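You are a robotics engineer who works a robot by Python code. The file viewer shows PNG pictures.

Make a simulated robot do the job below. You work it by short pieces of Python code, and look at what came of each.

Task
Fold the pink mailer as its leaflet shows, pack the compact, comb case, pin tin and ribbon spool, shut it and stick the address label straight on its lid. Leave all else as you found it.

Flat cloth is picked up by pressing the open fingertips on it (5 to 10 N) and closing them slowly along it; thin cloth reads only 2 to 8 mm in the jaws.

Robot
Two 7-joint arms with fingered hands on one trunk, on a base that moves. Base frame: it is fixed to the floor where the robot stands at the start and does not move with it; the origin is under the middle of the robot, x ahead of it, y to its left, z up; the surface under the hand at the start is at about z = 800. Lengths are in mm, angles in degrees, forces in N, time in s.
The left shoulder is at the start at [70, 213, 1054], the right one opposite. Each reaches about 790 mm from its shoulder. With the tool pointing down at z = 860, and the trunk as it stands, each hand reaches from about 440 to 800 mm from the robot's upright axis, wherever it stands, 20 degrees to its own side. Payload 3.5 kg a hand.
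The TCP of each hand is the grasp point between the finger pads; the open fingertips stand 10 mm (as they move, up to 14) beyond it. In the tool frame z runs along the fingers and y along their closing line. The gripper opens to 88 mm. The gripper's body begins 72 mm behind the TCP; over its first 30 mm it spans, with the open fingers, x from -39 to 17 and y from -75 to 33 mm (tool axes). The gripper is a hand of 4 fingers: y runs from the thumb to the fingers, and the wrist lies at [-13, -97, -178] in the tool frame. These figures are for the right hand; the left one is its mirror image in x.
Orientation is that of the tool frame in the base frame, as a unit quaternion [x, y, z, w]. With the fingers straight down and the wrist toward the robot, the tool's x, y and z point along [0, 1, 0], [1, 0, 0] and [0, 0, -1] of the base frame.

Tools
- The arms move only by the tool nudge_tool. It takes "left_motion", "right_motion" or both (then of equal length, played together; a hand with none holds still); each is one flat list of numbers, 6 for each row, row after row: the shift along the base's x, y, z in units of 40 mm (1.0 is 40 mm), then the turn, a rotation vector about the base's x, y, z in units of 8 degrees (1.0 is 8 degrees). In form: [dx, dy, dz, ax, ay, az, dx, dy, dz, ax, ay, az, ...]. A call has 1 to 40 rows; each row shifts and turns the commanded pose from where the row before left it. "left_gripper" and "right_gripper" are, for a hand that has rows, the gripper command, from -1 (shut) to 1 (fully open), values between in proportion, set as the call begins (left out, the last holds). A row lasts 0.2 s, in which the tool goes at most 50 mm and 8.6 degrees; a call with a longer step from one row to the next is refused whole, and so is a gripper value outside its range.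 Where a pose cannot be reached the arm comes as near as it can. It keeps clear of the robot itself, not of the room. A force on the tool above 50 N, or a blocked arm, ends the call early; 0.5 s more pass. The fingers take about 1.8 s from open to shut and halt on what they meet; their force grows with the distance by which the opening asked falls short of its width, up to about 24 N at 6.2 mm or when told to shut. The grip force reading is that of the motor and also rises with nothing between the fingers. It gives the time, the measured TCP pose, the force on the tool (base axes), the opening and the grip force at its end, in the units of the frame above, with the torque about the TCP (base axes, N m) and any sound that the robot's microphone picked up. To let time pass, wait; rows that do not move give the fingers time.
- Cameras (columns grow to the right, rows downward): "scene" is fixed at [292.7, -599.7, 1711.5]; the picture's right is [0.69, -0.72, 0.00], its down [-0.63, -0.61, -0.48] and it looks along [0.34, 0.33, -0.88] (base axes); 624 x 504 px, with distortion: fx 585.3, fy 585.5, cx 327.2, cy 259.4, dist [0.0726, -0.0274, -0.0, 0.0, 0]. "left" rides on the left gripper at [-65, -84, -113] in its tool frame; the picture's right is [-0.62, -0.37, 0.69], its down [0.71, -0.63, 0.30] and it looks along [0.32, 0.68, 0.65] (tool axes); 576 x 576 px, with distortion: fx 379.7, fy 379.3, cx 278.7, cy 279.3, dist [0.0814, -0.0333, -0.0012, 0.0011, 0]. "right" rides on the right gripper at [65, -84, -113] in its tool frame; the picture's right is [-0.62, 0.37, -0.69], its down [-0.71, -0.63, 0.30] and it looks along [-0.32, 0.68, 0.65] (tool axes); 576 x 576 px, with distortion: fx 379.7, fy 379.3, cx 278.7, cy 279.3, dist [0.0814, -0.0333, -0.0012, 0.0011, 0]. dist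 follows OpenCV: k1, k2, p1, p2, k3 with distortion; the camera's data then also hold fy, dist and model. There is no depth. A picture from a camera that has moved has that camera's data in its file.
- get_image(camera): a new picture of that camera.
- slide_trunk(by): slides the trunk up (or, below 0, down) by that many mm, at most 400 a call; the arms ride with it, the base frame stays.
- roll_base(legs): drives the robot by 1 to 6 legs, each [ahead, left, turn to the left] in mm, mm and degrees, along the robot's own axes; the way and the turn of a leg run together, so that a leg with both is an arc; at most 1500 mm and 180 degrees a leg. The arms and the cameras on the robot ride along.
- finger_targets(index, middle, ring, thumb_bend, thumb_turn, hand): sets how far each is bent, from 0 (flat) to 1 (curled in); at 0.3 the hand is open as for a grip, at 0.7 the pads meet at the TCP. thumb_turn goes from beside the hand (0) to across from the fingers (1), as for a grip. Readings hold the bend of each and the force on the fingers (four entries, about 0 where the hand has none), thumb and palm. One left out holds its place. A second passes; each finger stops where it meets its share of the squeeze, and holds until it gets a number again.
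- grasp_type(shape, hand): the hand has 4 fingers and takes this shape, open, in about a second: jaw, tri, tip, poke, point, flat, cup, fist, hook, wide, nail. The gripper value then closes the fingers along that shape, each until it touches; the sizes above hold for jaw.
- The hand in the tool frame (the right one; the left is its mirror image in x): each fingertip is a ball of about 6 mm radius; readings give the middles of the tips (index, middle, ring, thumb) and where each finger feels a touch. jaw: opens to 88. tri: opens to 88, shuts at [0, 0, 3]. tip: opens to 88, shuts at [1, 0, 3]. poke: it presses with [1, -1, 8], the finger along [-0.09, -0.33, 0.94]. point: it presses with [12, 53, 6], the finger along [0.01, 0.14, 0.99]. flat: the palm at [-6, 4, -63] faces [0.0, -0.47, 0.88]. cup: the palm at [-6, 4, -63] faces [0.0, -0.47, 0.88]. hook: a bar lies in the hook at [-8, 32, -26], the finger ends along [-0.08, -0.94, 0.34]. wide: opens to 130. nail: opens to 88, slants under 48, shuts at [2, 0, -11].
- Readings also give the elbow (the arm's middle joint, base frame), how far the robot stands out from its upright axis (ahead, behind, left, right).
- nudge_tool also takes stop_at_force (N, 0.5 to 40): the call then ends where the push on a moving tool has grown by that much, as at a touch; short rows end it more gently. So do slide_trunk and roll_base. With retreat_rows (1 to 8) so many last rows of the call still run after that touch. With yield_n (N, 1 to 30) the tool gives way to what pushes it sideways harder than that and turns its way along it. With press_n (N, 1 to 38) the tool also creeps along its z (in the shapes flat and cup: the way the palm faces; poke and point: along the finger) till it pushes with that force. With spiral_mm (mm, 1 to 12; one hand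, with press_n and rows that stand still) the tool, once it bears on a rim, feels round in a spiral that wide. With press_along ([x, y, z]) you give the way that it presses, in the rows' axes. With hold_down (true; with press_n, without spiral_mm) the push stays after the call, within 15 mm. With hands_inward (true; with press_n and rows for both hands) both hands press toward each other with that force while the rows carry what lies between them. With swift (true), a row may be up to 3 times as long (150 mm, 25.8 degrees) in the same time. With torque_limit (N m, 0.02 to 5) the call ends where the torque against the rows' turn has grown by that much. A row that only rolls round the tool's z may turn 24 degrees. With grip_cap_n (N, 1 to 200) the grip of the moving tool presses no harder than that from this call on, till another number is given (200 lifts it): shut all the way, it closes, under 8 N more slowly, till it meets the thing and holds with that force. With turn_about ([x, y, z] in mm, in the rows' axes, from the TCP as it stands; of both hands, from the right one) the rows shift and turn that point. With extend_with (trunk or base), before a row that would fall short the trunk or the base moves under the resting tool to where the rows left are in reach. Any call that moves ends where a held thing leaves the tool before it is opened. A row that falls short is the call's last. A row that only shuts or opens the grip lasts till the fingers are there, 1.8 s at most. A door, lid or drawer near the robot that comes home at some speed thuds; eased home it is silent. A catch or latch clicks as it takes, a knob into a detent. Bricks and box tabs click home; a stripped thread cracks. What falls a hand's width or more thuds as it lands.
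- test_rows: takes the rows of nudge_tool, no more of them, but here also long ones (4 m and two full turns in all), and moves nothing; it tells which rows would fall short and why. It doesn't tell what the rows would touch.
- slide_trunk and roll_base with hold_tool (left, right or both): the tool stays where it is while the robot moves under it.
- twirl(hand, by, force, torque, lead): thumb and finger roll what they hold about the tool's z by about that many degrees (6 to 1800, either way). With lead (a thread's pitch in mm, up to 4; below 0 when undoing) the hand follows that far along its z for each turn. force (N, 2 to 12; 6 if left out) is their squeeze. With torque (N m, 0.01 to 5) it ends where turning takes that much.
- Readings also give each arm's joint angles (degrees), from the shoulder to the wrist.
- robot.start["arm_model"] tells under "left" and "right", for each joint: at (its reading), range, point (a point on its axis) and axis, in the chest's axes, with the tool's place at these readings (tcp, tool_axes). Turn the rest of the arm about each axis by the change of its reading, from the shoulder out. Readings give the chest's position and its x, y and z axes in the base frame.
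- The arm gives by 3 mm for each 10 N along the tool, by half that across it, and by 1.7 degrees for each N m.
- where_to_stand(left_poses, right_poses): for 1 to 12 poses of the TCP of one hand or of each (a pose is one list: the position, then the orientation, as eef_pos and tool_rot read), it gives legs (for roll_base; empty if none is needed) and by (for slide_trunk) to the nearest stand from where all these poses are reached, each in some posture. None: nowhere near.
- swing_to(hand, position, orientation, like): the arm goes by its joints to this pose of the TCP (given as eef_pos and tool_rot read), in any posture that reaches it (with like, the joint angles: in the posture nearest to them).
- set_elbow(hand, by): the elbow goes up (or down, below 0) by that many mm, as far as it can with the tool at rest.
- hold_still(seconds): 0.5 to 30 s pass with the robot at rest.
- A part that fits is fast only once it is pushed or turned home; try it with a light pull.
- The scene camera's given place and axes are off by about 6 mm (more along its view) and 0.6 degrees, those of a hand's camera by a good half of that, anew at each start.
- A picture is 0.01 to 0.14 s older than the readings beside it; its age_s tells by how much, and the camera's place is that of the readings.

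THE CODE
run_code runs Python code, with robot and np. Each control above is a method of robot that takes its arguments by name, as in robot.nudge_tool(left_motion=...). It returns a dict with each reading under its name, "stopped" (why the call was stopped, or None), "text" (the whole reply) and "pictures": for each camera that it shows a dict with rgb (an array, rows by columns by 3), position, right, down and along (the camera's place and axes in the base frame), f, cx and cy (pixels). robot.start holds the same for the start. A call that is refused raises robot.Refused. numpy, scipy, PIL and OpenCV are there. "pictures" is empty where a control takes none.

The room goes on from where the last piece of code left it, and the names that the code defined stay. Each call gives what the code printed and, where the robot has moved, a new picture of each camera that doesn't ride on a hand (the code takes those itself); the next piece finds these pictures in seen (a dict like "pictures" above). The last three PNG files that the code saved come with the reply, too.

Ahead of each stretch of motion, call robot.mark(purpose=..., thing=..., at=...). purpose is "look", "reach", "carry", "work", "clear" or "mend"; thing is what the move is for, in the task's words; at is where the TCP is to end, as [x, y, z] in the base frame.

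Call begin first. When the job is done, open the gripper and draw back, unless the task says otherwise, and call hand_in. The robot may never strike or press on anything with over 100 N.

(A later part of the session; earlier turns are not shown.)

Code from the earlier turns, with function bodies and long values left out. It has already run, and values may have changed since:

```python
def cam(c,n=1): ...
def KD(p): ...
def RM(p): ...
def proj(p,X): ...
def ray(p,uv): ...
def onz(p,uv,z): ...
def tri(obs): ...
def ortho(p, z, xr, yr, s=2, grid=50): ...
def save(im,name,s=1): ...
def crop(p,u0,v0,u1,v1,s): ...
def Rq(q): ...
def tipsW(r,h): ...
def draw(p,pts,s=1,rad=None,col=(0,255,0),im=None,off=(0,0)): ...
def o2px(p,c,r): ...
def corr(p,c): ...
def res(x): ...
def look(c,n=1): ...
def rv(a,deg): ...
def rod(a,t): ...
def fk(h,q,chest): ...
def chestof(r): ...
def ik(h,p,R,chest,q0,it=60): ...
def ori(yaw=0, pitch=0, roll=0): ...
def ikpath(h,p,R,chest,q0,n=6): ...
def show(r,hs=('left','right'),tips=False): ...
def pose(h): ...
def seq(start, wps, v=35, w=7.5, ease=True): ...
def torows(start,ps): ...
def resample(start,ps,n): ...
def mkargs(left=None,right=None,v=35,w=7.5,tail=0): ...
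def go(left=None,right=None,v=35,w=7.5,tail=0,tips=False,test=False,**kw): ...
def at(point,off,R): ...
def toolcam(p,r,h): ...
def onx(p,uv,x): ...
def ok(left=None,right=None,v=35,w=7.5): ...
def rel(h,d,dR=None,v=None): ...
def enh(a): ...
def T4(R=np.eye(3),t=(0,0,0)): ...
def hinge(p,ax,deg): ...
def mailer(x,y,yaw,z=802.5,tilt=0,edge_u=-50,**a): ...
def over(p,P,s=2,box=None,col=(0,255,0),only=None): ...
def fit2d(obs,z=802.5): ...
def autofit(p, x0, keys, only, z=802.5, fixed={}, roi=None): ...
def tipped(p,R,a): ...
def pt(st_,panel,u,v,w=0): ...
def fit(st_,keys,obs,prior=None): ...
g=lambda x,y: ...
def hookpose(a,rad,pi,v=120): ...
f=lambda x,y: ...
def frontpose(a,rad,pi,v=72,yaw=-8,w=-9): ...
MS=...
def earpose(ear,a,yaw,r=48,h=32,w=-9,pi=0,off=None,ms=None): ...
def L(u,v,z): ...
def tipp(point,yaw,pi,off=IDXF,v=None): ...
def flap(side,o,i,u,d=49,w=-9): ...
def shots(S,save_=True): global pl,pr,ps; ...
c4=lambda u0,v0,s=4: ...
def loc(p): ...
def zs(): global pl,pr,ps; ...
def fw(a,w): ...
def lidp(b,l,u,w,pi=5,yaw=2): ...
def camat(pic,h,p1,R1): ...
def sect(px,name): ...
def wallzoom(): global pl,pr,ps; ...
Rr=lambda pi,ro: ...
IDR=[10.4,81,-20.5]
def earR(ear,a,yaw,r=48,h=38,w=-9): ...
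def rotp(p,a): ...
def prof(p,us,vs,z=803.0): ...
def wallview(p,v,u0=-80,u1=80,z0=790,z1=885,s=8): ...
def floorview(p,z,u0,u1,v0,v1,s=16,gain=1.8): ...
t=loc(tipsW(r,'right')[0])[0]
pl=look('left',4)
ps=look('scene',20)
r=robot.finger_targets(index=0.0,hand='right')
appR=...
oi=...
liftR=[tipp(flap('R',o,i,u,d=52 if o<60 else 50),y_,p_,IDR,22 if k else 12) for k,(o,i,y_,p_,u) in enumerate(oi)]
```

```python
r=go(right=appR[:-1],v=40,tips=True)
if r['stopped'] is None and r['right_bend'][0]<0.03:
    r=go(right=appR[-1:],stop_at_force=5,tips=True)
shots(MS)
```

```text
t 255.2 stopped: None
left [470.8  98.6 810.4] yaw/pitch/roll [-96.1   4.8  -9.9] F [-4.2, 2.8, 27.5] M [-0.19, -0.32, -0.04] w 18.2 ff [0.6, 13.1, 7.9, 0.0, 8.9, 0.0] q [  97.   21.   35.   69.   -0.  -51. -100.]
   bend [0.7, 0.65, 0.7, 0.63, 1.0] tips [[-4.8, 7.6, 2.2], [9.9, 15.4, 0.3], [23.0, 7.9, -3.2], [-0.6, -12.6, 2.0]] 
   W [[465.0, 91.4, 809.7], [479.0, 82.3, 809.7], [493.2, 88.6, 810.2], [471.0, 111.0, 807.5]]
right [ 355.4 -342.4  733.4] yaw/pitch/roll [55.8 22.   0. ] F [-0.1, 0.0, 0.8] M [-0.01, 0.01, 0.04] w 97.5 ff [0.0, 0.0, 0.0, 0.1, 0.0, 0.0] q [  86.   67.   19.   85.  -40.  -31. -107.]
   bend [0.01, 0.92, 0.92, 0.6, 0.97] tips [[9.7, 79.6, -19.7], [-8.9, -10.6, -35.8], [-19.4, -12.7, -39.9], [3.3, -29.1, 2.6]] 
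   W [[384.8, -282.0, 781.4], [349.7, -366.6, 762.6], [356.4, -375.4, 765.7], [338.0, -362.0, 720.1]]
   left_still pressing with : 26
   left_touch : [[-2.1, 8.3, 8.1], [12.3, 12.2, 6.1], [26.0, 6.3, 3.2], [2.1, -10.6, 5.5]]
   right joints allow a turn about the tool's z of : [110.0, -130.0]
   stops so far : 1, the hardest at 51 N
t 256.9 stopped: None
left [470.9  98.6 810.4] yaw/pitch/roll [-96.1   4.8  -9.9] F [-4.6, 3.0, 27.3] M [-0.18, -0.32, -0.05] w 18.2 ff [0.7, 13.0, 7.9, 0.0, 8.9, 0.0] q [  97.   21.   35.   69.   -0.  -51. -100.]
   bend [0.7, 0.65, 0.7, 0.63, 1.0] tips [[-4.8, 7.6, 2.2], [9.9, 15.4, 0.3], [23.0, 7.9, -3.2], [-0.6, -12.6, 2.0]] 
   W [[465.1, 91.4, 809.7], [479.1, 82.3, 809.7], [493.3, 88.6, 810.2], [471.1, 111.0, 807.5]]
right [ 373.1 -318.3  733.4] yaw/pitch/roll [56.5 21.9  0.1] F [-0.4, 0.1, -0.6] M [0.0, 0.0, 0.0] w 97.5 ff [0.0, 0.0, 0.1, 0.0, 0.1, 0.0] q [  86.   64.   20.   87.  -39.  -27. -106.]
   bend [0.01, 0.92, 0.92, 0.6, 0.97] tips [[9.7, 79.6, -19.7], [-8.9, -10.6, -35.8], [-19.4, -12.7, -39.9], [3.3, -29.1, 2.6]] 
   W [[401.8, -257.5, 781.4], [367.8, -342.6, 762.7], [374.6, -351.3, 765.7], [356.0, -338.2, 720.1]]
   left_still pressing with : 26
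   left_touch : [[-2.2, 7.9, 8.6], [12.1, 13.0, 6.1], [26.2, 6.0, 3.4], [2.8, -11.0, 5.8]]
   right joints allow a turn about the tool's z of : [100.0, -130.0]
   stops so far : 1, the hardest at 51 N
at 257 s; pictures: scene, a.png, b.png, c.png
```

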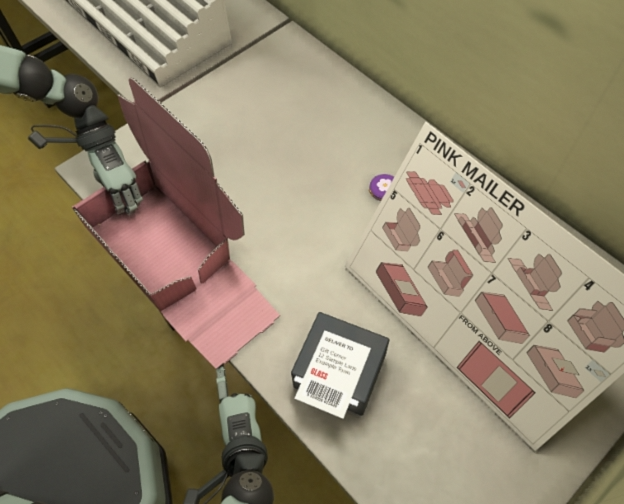

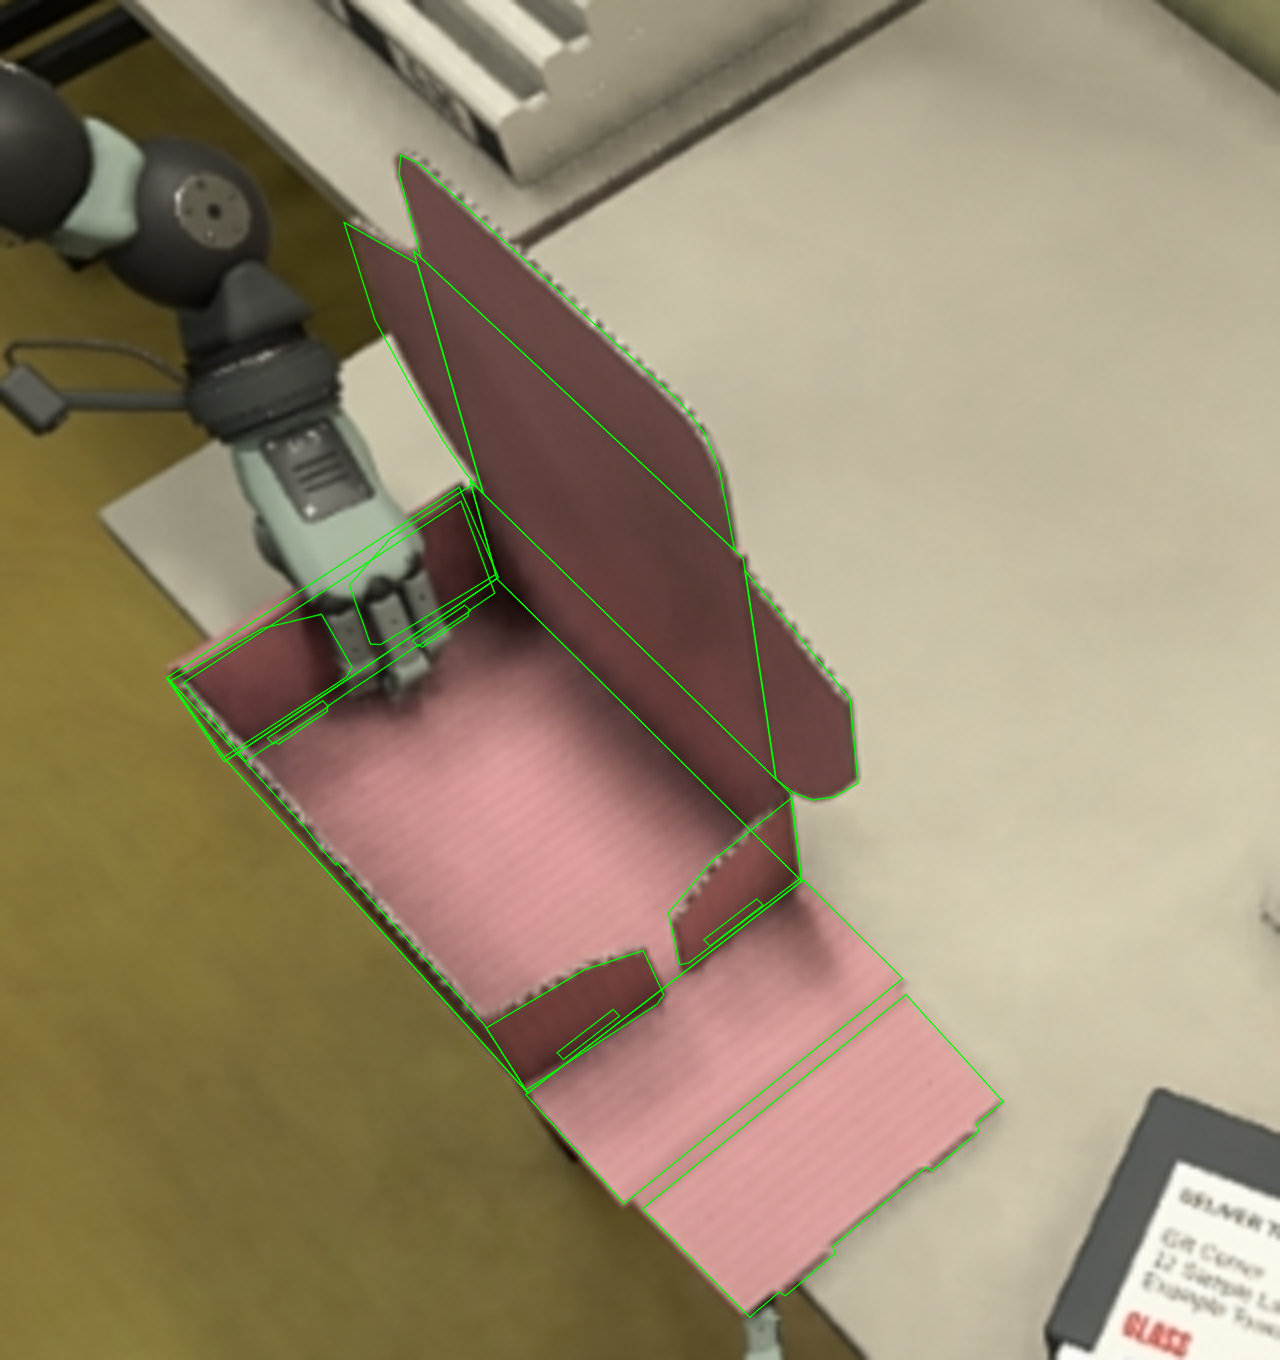

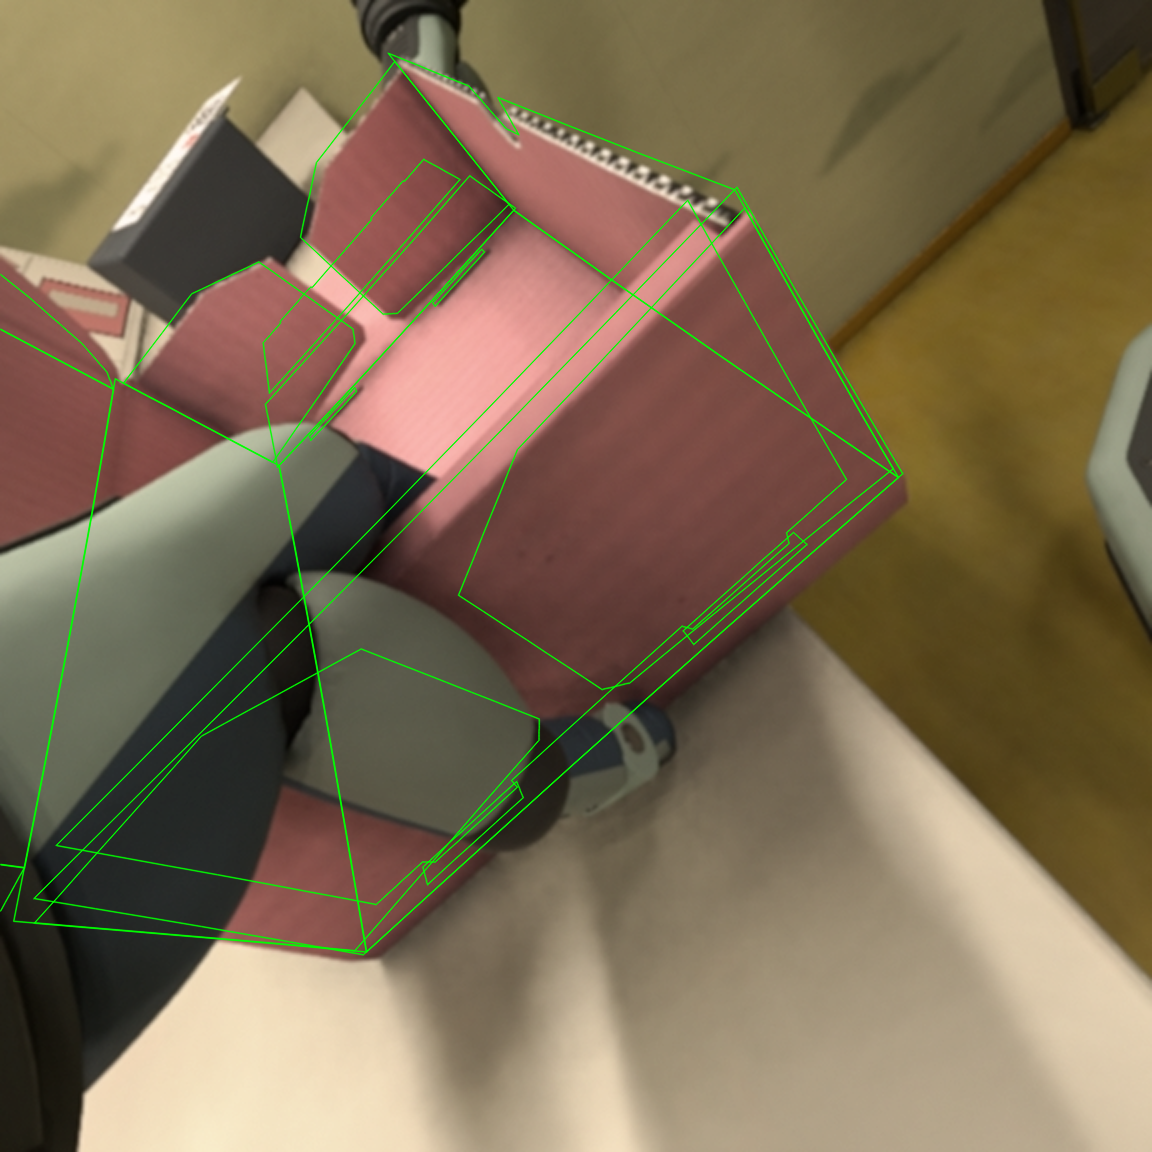

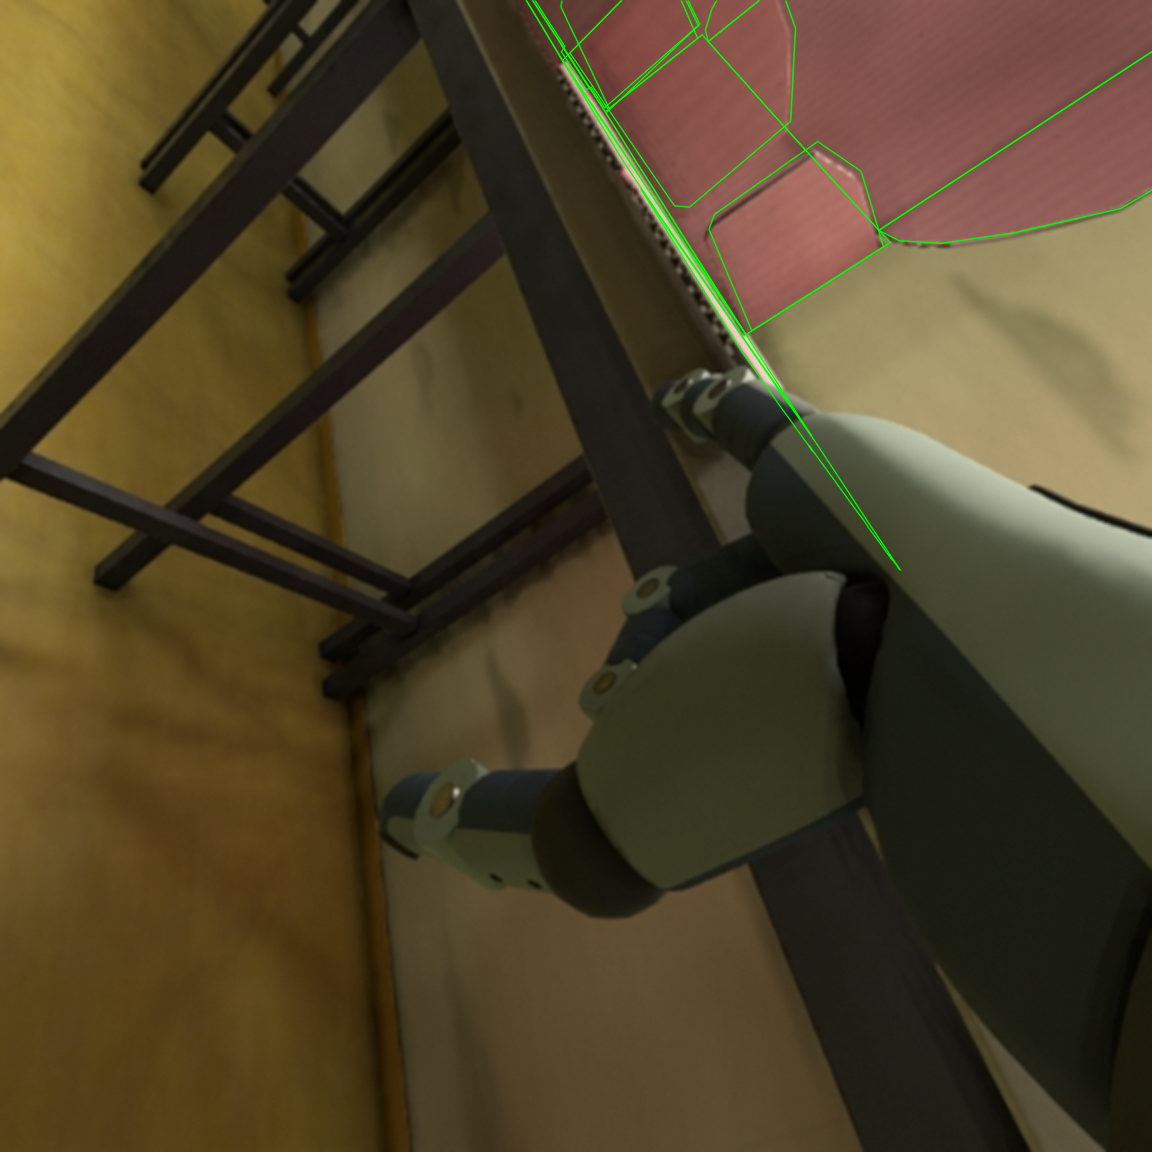

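```python
robot.mark(purpose='work',thing='pink mailer: raise the right side wall',at=liftR[-1][0].round().tolist())
r=go(right=[w_[:2]+(12 if k<2 else 18,) for k,w_ in enumerate(liftR[:9])],tips=True)
S=dict(MS); S.update(oR=82,iR=22,feR=88,beR=88); shots(S)
```

```text
t 261.0 stopped: None
left [471.1  98.6 810.4] yaw/pitch/roll [-96.1   4.8  -9.9] F [-2.0, 3.5, 25.7] M [-0.16, -0.3, -0.06] w 18.2 ff [0.9, 12.3, 8.1, 0.0, 9.0, 0.1] q [  97.   21.   35.   70.   -0.  -51. -101.]
   bend [0.7, 0.65, 0.7, 0.63, 1.0] tips [[-4.8, 7.6, 2.2], [9.9, 15.4, 0.3], [23.0, 7.9, -3.2], [-0.6, -12.6, 2.0]] 
   W [[465.3, 91.4, 809.7], [479.3, 82.3, 809.7], [493.5, 88.6, 810.2], [471.3, 111.0, 807.5]]
right [ 458.  -200.1  905.2] yaw/pitch/roll [85.7  4.1 -0.4] F [-0.6, -0.9, -0.8] M [0.02, -0.01, 0.01] w 101.1 ff [0.6, 0.0, 0.1, 0.0, 0.1, 0.0] q [ 125.   36.   17.   94.   -7.  -40. -100.]
   bend [0.0, 0.92, 0.92, 0.6, 0.97] tips [[1.8, 84.1, -24.0], [-8.9, -10.6, -35.8], [-19.4, -12.7, -39.9], [3.3, -29.1, 2.6]] 
   W [[462.1, -118.0, 935.2], [465.6, -213.9, 940.2], [475.9, -217.0, 944.2], [452.6, -228.6, 900.5]]
   left_still pressing with : 26
   left_touch : [[-1.6, 8.2, 7.8], [12.3, 11.7, 6.7], [26.2, 5.9, 2.9], [2.0, -11.0, 5.3]]
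   right_touch : [[4.8, 90.2, -25.5], None, None, None]
   right joints allow a turn about the tool's z of : [290.0, -130.0]
   stops so far : 1, the hardest at 51 N
at 261 s; pictures: scene, a.png, b.png, c.png
```

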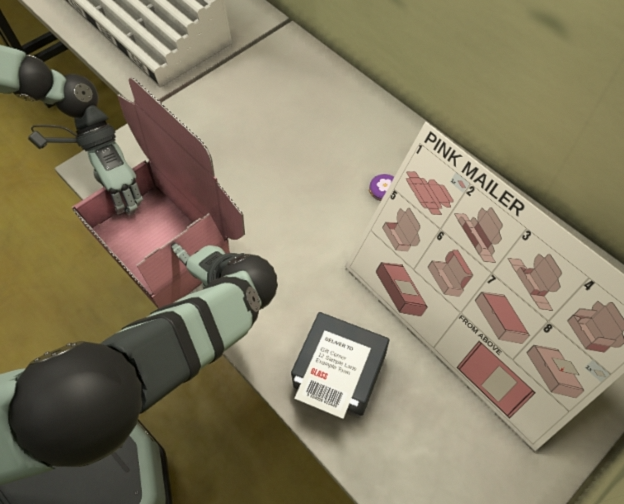

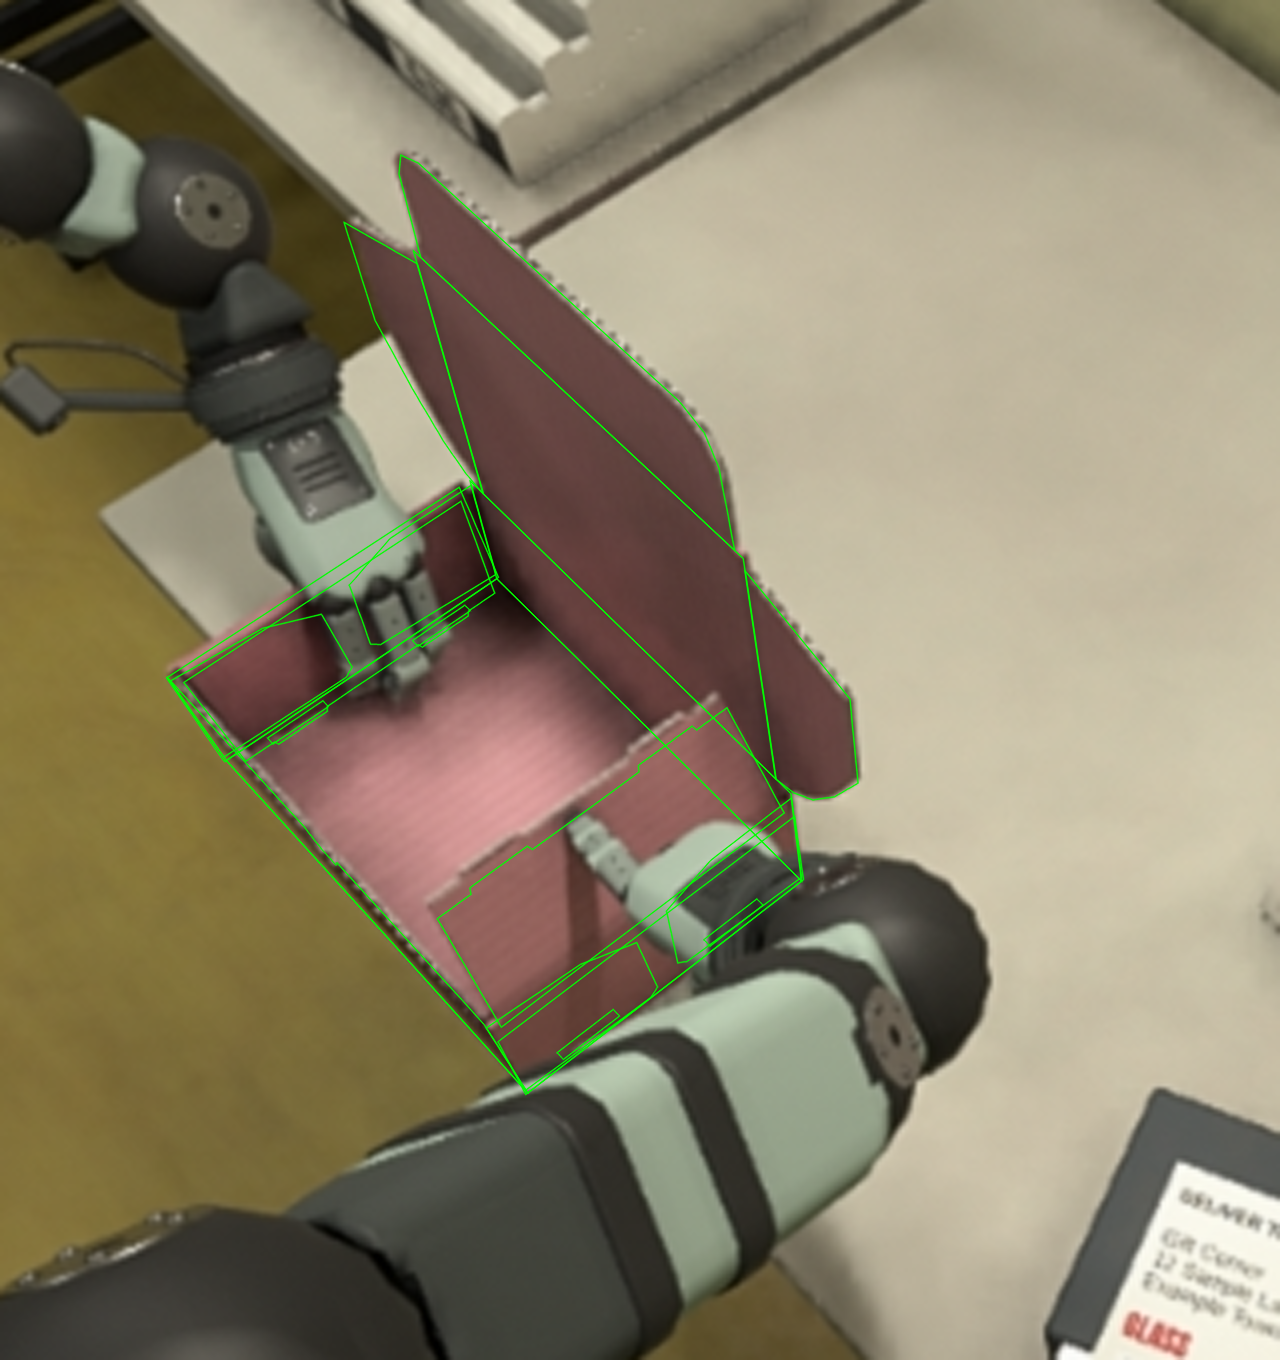

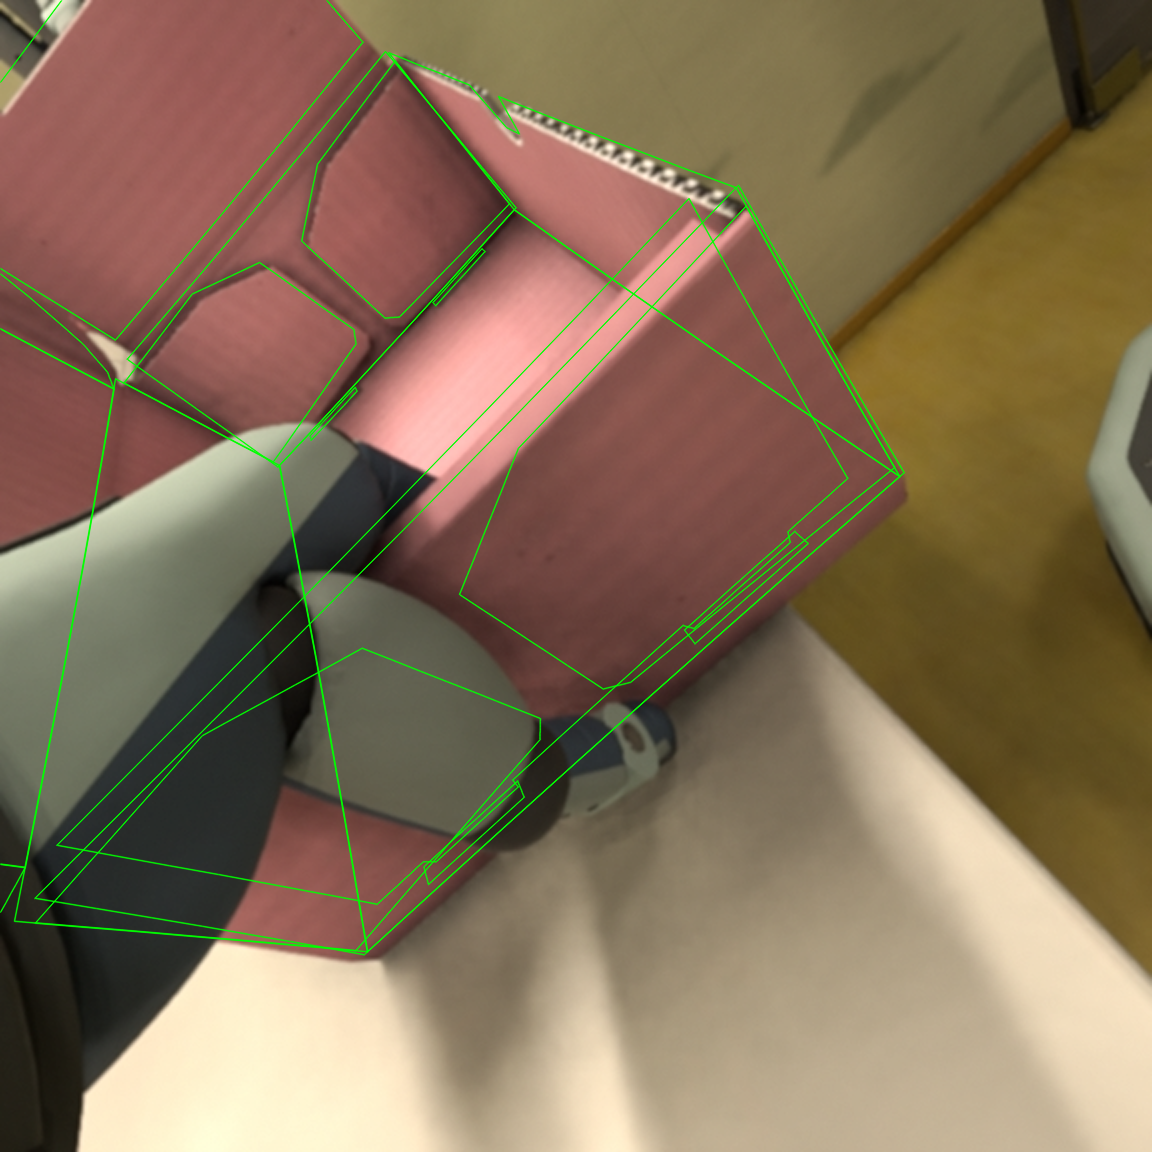

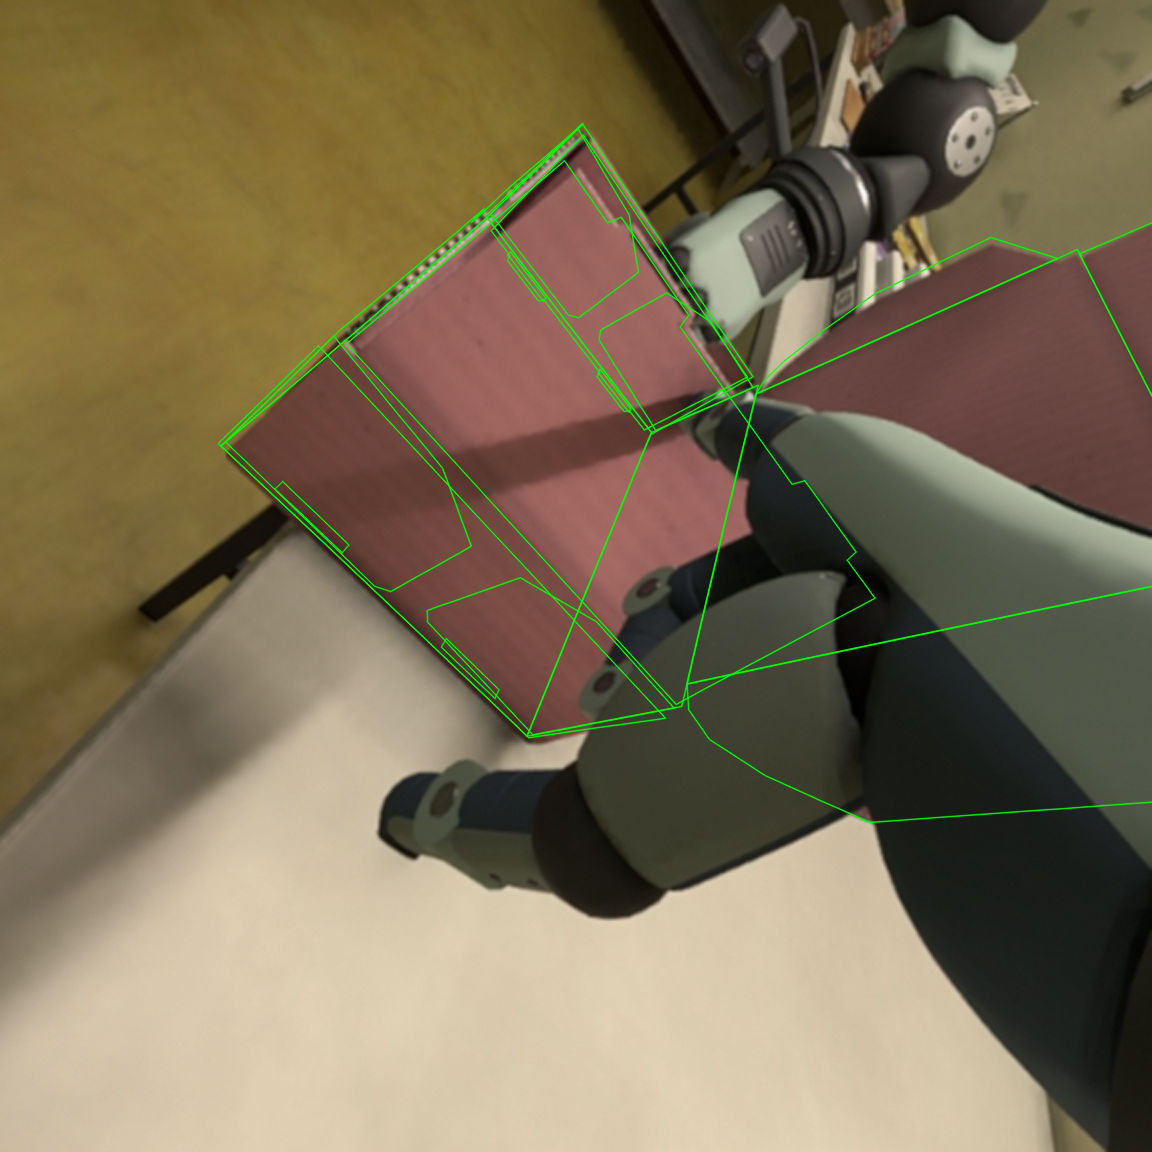

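```python
oi=[(89,31,87,2,-6),(89,45,88,0,-2),(89,60,88,0,1)]
w2=[tipp(flap('R',o,i,u,d=47,w=-8),y_,p_,IDR,14) for (o,i,y_,p_,u) in oi]
for w_ in w2: print(w_[0].round(1),loc(w_[0]))
if ok(right=w2):
    r=go(right=w2,tips=True,tail=1); print(loc(tipsW(r,'right')))
S=dict(MS); S.update(oR=90,iR=58,feR=90,beR=90); shots(S)
```

```text
[ 466.3 -189.   898.7] [[   3.4 -177.2   96.2]]
[ 472.1 -178.7  895.9] [[   8.8 -166.7   93.4]]
[ 475.5 -168.7  887.2] [[  11.8 -156.6   84.7]]
t 262.6 stopped: None
left [471.1  98.6 810.4] yaw/pitch/roll [-96.1   4.9  -9.9] F [-3.9, 2.4, 27.3] M [-0.22, -0.27, -0.06] w 18.2 ff [1.1, 12.2, 8.3, 0.1, 8.9, 0.1] q [  97.   21.   35.   70.   -0.  -51. -101.]
   bend [0.7, 0.65, 0.7, 0.63, 1.0] tips [[-4.8, 7.6, 2.2], [9.9, 15.4, 0.3], [23.0, 7.9, -3.2], [-0.6, -12.6, 2.0]] 
   W [[465.3, 91.4, 809.7], [479.3, 82.3, 809.7], [493.5, 88.6, 810.3], [471.3, 111.0, 807.5]]
right [ 476.7 -169.2  885.5] yaw/pitch/roll [87.9  0.3  0.1] F [0.1, -0.5, 2.5] M [0.25, 0.0, -0.09] w 92.0 ff [2.9, 0.0, 0.0, 0.0, 0.1, 0.0] q [119.  28.  20.  89.  -6. -39. -97.]
   bend [0.06, 0.92, 0.92, 0.6, 0.97] tips [[7.7, 75.7, -16.4], [-8.9, -10.6, -35.8], [-19.4, -12.7, -39.9], [3.3, -29.1, 2.6]] 
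   W [[471.8, -93.4, 902.4], [485.3, -180.3, 921.2], [495.7, -182.8, 925.3], [472.3, -198.1, 882.7]]
   left_still pressing with : 26
   left_touch : [[-1.7, 7.6, 7.6], [12.2, 12.1, 6.0], [25.9, 5.8, 3.8], [1.5, -11.1, 6.5]]
   right_touch : [[6.3, 81.4, -12.6], None, None, None]
   right joints allow a turn about the tool's z of : [310.0, -130.0]
   stops so far : 1, the hardest at 51 N
[[   5.   -81.4   99.9]
 [  22.  -167.8  118.7]
 [  32.5 -169.9  122.8]
 [   9.8 -186.1   80.2]]
at 263 s; pictures: scene, a.png, b.png, c.png
```

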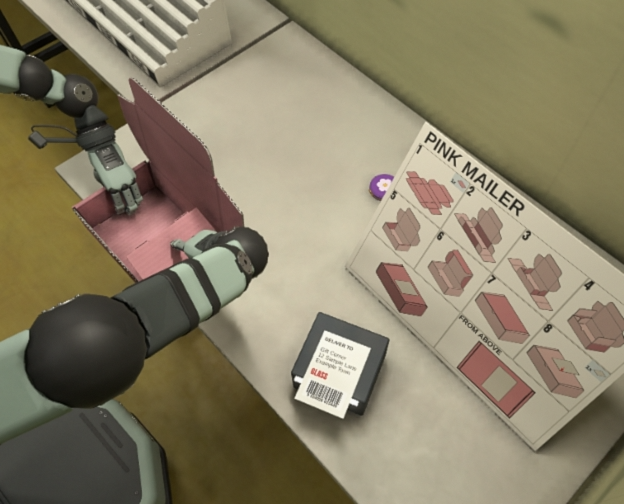

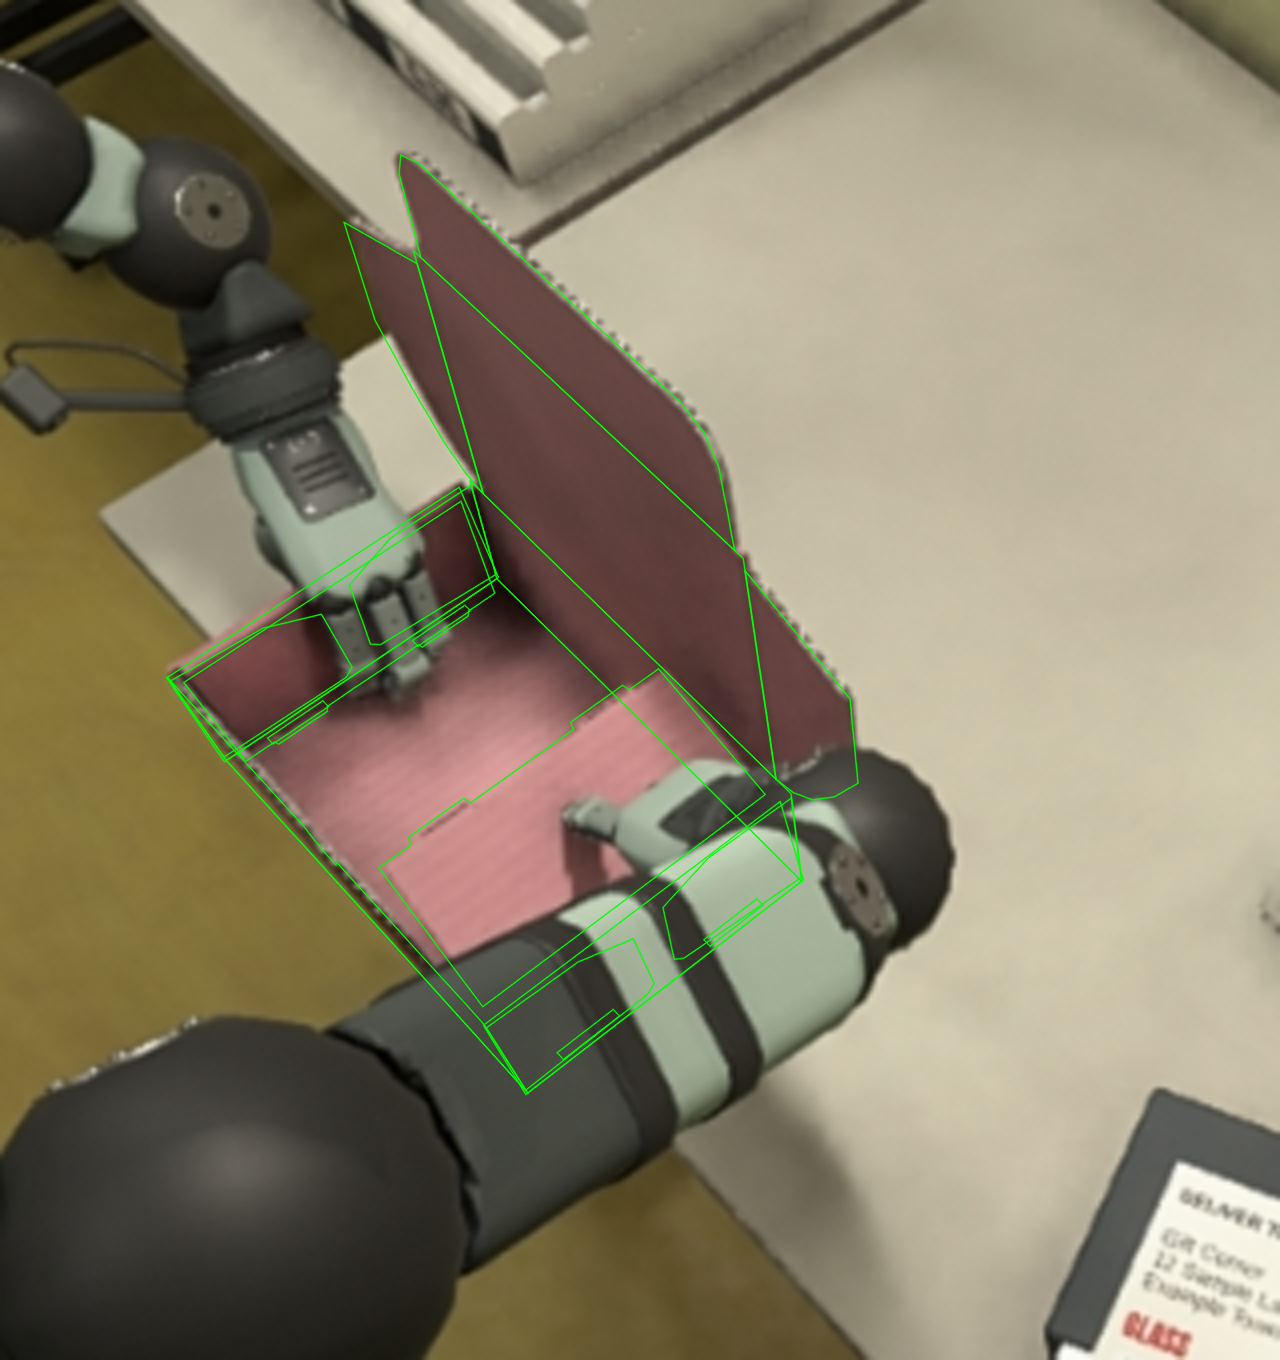

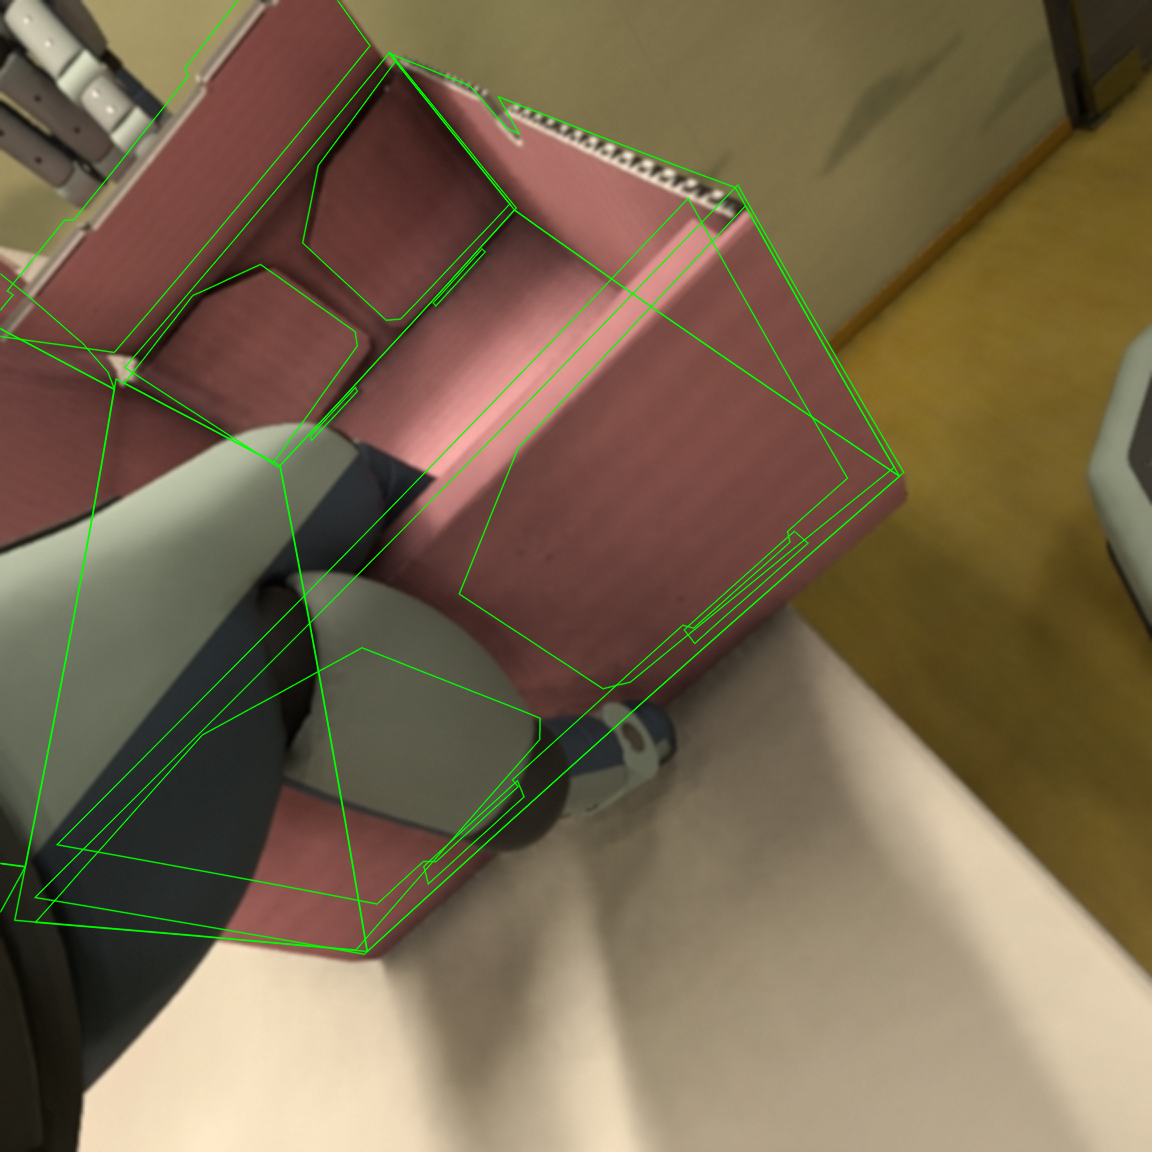

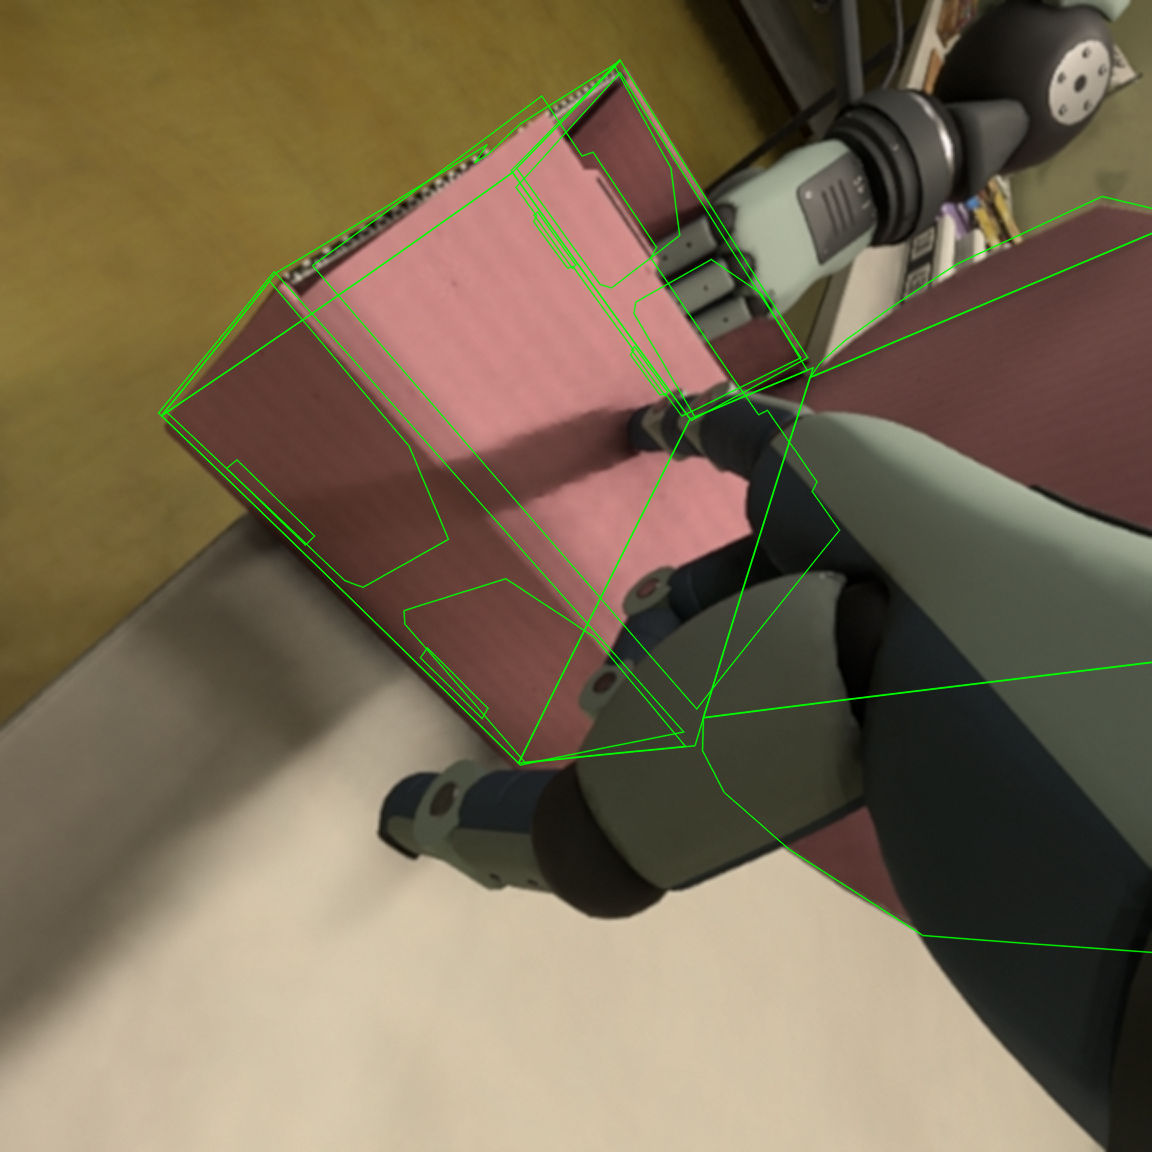

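```python
R_=ori(87.7,0)
r=go(right=[(L(12,-147,894),R_,10)])
r=robot.grasp_type(shape='jaw',hand='right'); show(r,('right',),tips=True); print(loc(tipsW(r,'right')))
w3=[(L(12,-120,895),R_,9),(L(12,-98,893),R_,9),(L(12,-98,880),R_,8)]
assert ok(right=w3)
r=go(right=w3,right_gripper=0.0,tips=True,tail=1); print(loc(tipsW(r,'right')))
S=dict(MS); S.update(oR=90,iR=92,feR=90,beR=90); shots(S)
```

```text
t 263.6 stopped: None
left [471.1  98.6 810.4] yaw/pitch/roll [-96.1   4.9  -9.9] F [-2.6, 1.3, 26.0] M [-0.17, -0.28, -0.02] w 18.2 ff [1.3, 12.0, 7.9, 0.1, 8.5, 0.0] q [  97.   21.   35.   70.   -0.  -51. -101.]
right [ 476.3 -159.7  893.7] yaw/pitch/roll [88.1 -0.2 -0. ] F [-1.3, -0.6, 2.2] M [0.14, 0.02, 0.04] w 100.0 ff [1.8, 0.1, 0.0, 0.1, 0.0, 0.0] q [121.  27.  21.  90.  -6. -38. -96.]
   left_still pressing with : 26
   left_touch : [[-2.1, 6.6, 6.9], [12.4, 10.9, 6.3], [26.1, 6.2, 2.8], [1.4, -11.2, 6.5]]
   right_touch : [[2.0, 84.6, -19.0], None, None, None]
   right joints allow a turn about the tool's z of : [210.0, -130.0]
   stops so far : 1, the hardest at 51 N
t 264.8 stopped: None
right [ 475.9 -159.9  893.9] yaw/pitch/roll [87.9 -0.1  0.1] F [-0.3, -0.9, 3.8] M [0.16, 0.03, 0.04] w 82.8 ff [2.9, 0.0, 0.0, 0.0, 0.1, 0.0] q [121.  28.  21.  90.  -6. -39. -96.]
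   bend [0.3, 0.36, 0.37, 0.3, 0.97] tips [[6.0, 50.4, 1.3], [-9.1, 43.3, 3.4], [-23.4, 42.5, 2.5], [0.2, -50.2, 0.8]] 
   W [[471.7, -109.3, 892.5], [486.5, -117.0, 890.4], [500.8, -118.3, 891.3], [473.9, -210.1, 893.2]]
   left_still pressing with : 26
   left_touch : [[-2.6, 7.9, 6.9], [12.0, 12.3, 6.0], [26.4, 5.8, 2.6], [1.9, -10.5, 5.8]]
   right_touch : [[9.7, 55.1, 5.2], None, None, None]
   stops so far : 1, the hardest at 51 N
[[   5.6  -97.4   90. ]
 [  20.8 -104.4   87.9]
 [  35.1 -105.2   88.8]
 [  11.8 -197.9   90.7]]
t 267.5 stopped: None
left [471.1  98.6 810.4] yaw/pitch/roll [-96.1   4.9  -9.9] F [-3.0, 1.2, 26.2] M [-0.17, -0.33, -0.04] w 18.3 ff [1.4, 12.0, 8.1, 0.1, 8.5, 0.1] q [  97.   21.   35.   70.   -0.  -51. -101.]
   bend [0.7, 0.65, 0.7, 0.63, 1.0] tips [[-4.8, 7.6, 2.2], [9.9, 15.4, 0.3], [23.0, 7.9, -3.2], [-0.6, -12.6, 2.0]] 
   W [[465.3, 91.4, 809.7], [479.3, 82.3, 809.7], [493.5, 88.6, 810.3], [471.3, 111.0, 807.5]]
right [ 476.7 -110.4  878.9] yaw/pitch/roll [87.5 -0.2  0.1] F [-0.3, 0.8, 2.8] M [0.01, -0.01, 0.02] w 44.7 ff [0.0, 1.9, 0.0, 0.0, 0.0, 0.1] q [117.  22.  25.  89.  -6. -33. -91.]
   bend [0.49, 0.49, 0.5, 0.51, 1.0] tips [[6.2, 27.9, 3.5], [-8.8, 27.9, 4.0], [-22.9, 27.7, -0.3], [0.1, -27.6, 4.0]] 
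   W [[471.7, -82.3, 875.3], [486.7, -82.9, 874.8], [500.8, -83.7, 879.0], [475.4, -138.0, 875.0]]
   left_still pressing with : 26
   left_touch : [[-2.5, 6.0, 7.4], [12.0, 11.6, 6.2], [25.5, 6.5, 3.6], [3.0, -10.7, 6.7]]
   right_touch : [None, [-8.1, 29.6, 10.1], None, None]
   right joints allow a turn about the tool's z of : [180.0, -150.0]
   stops so far : 1, the hardest at 51 N
[[   4.6  -70.3   72.8]
 [  19.6  -70.4   72.3]
 [  33.7  -70.6   76.5]
 [  10.4 -125.9   72.5]]
at 267 s; pictures: scene, a.png, b.png, c.png
```

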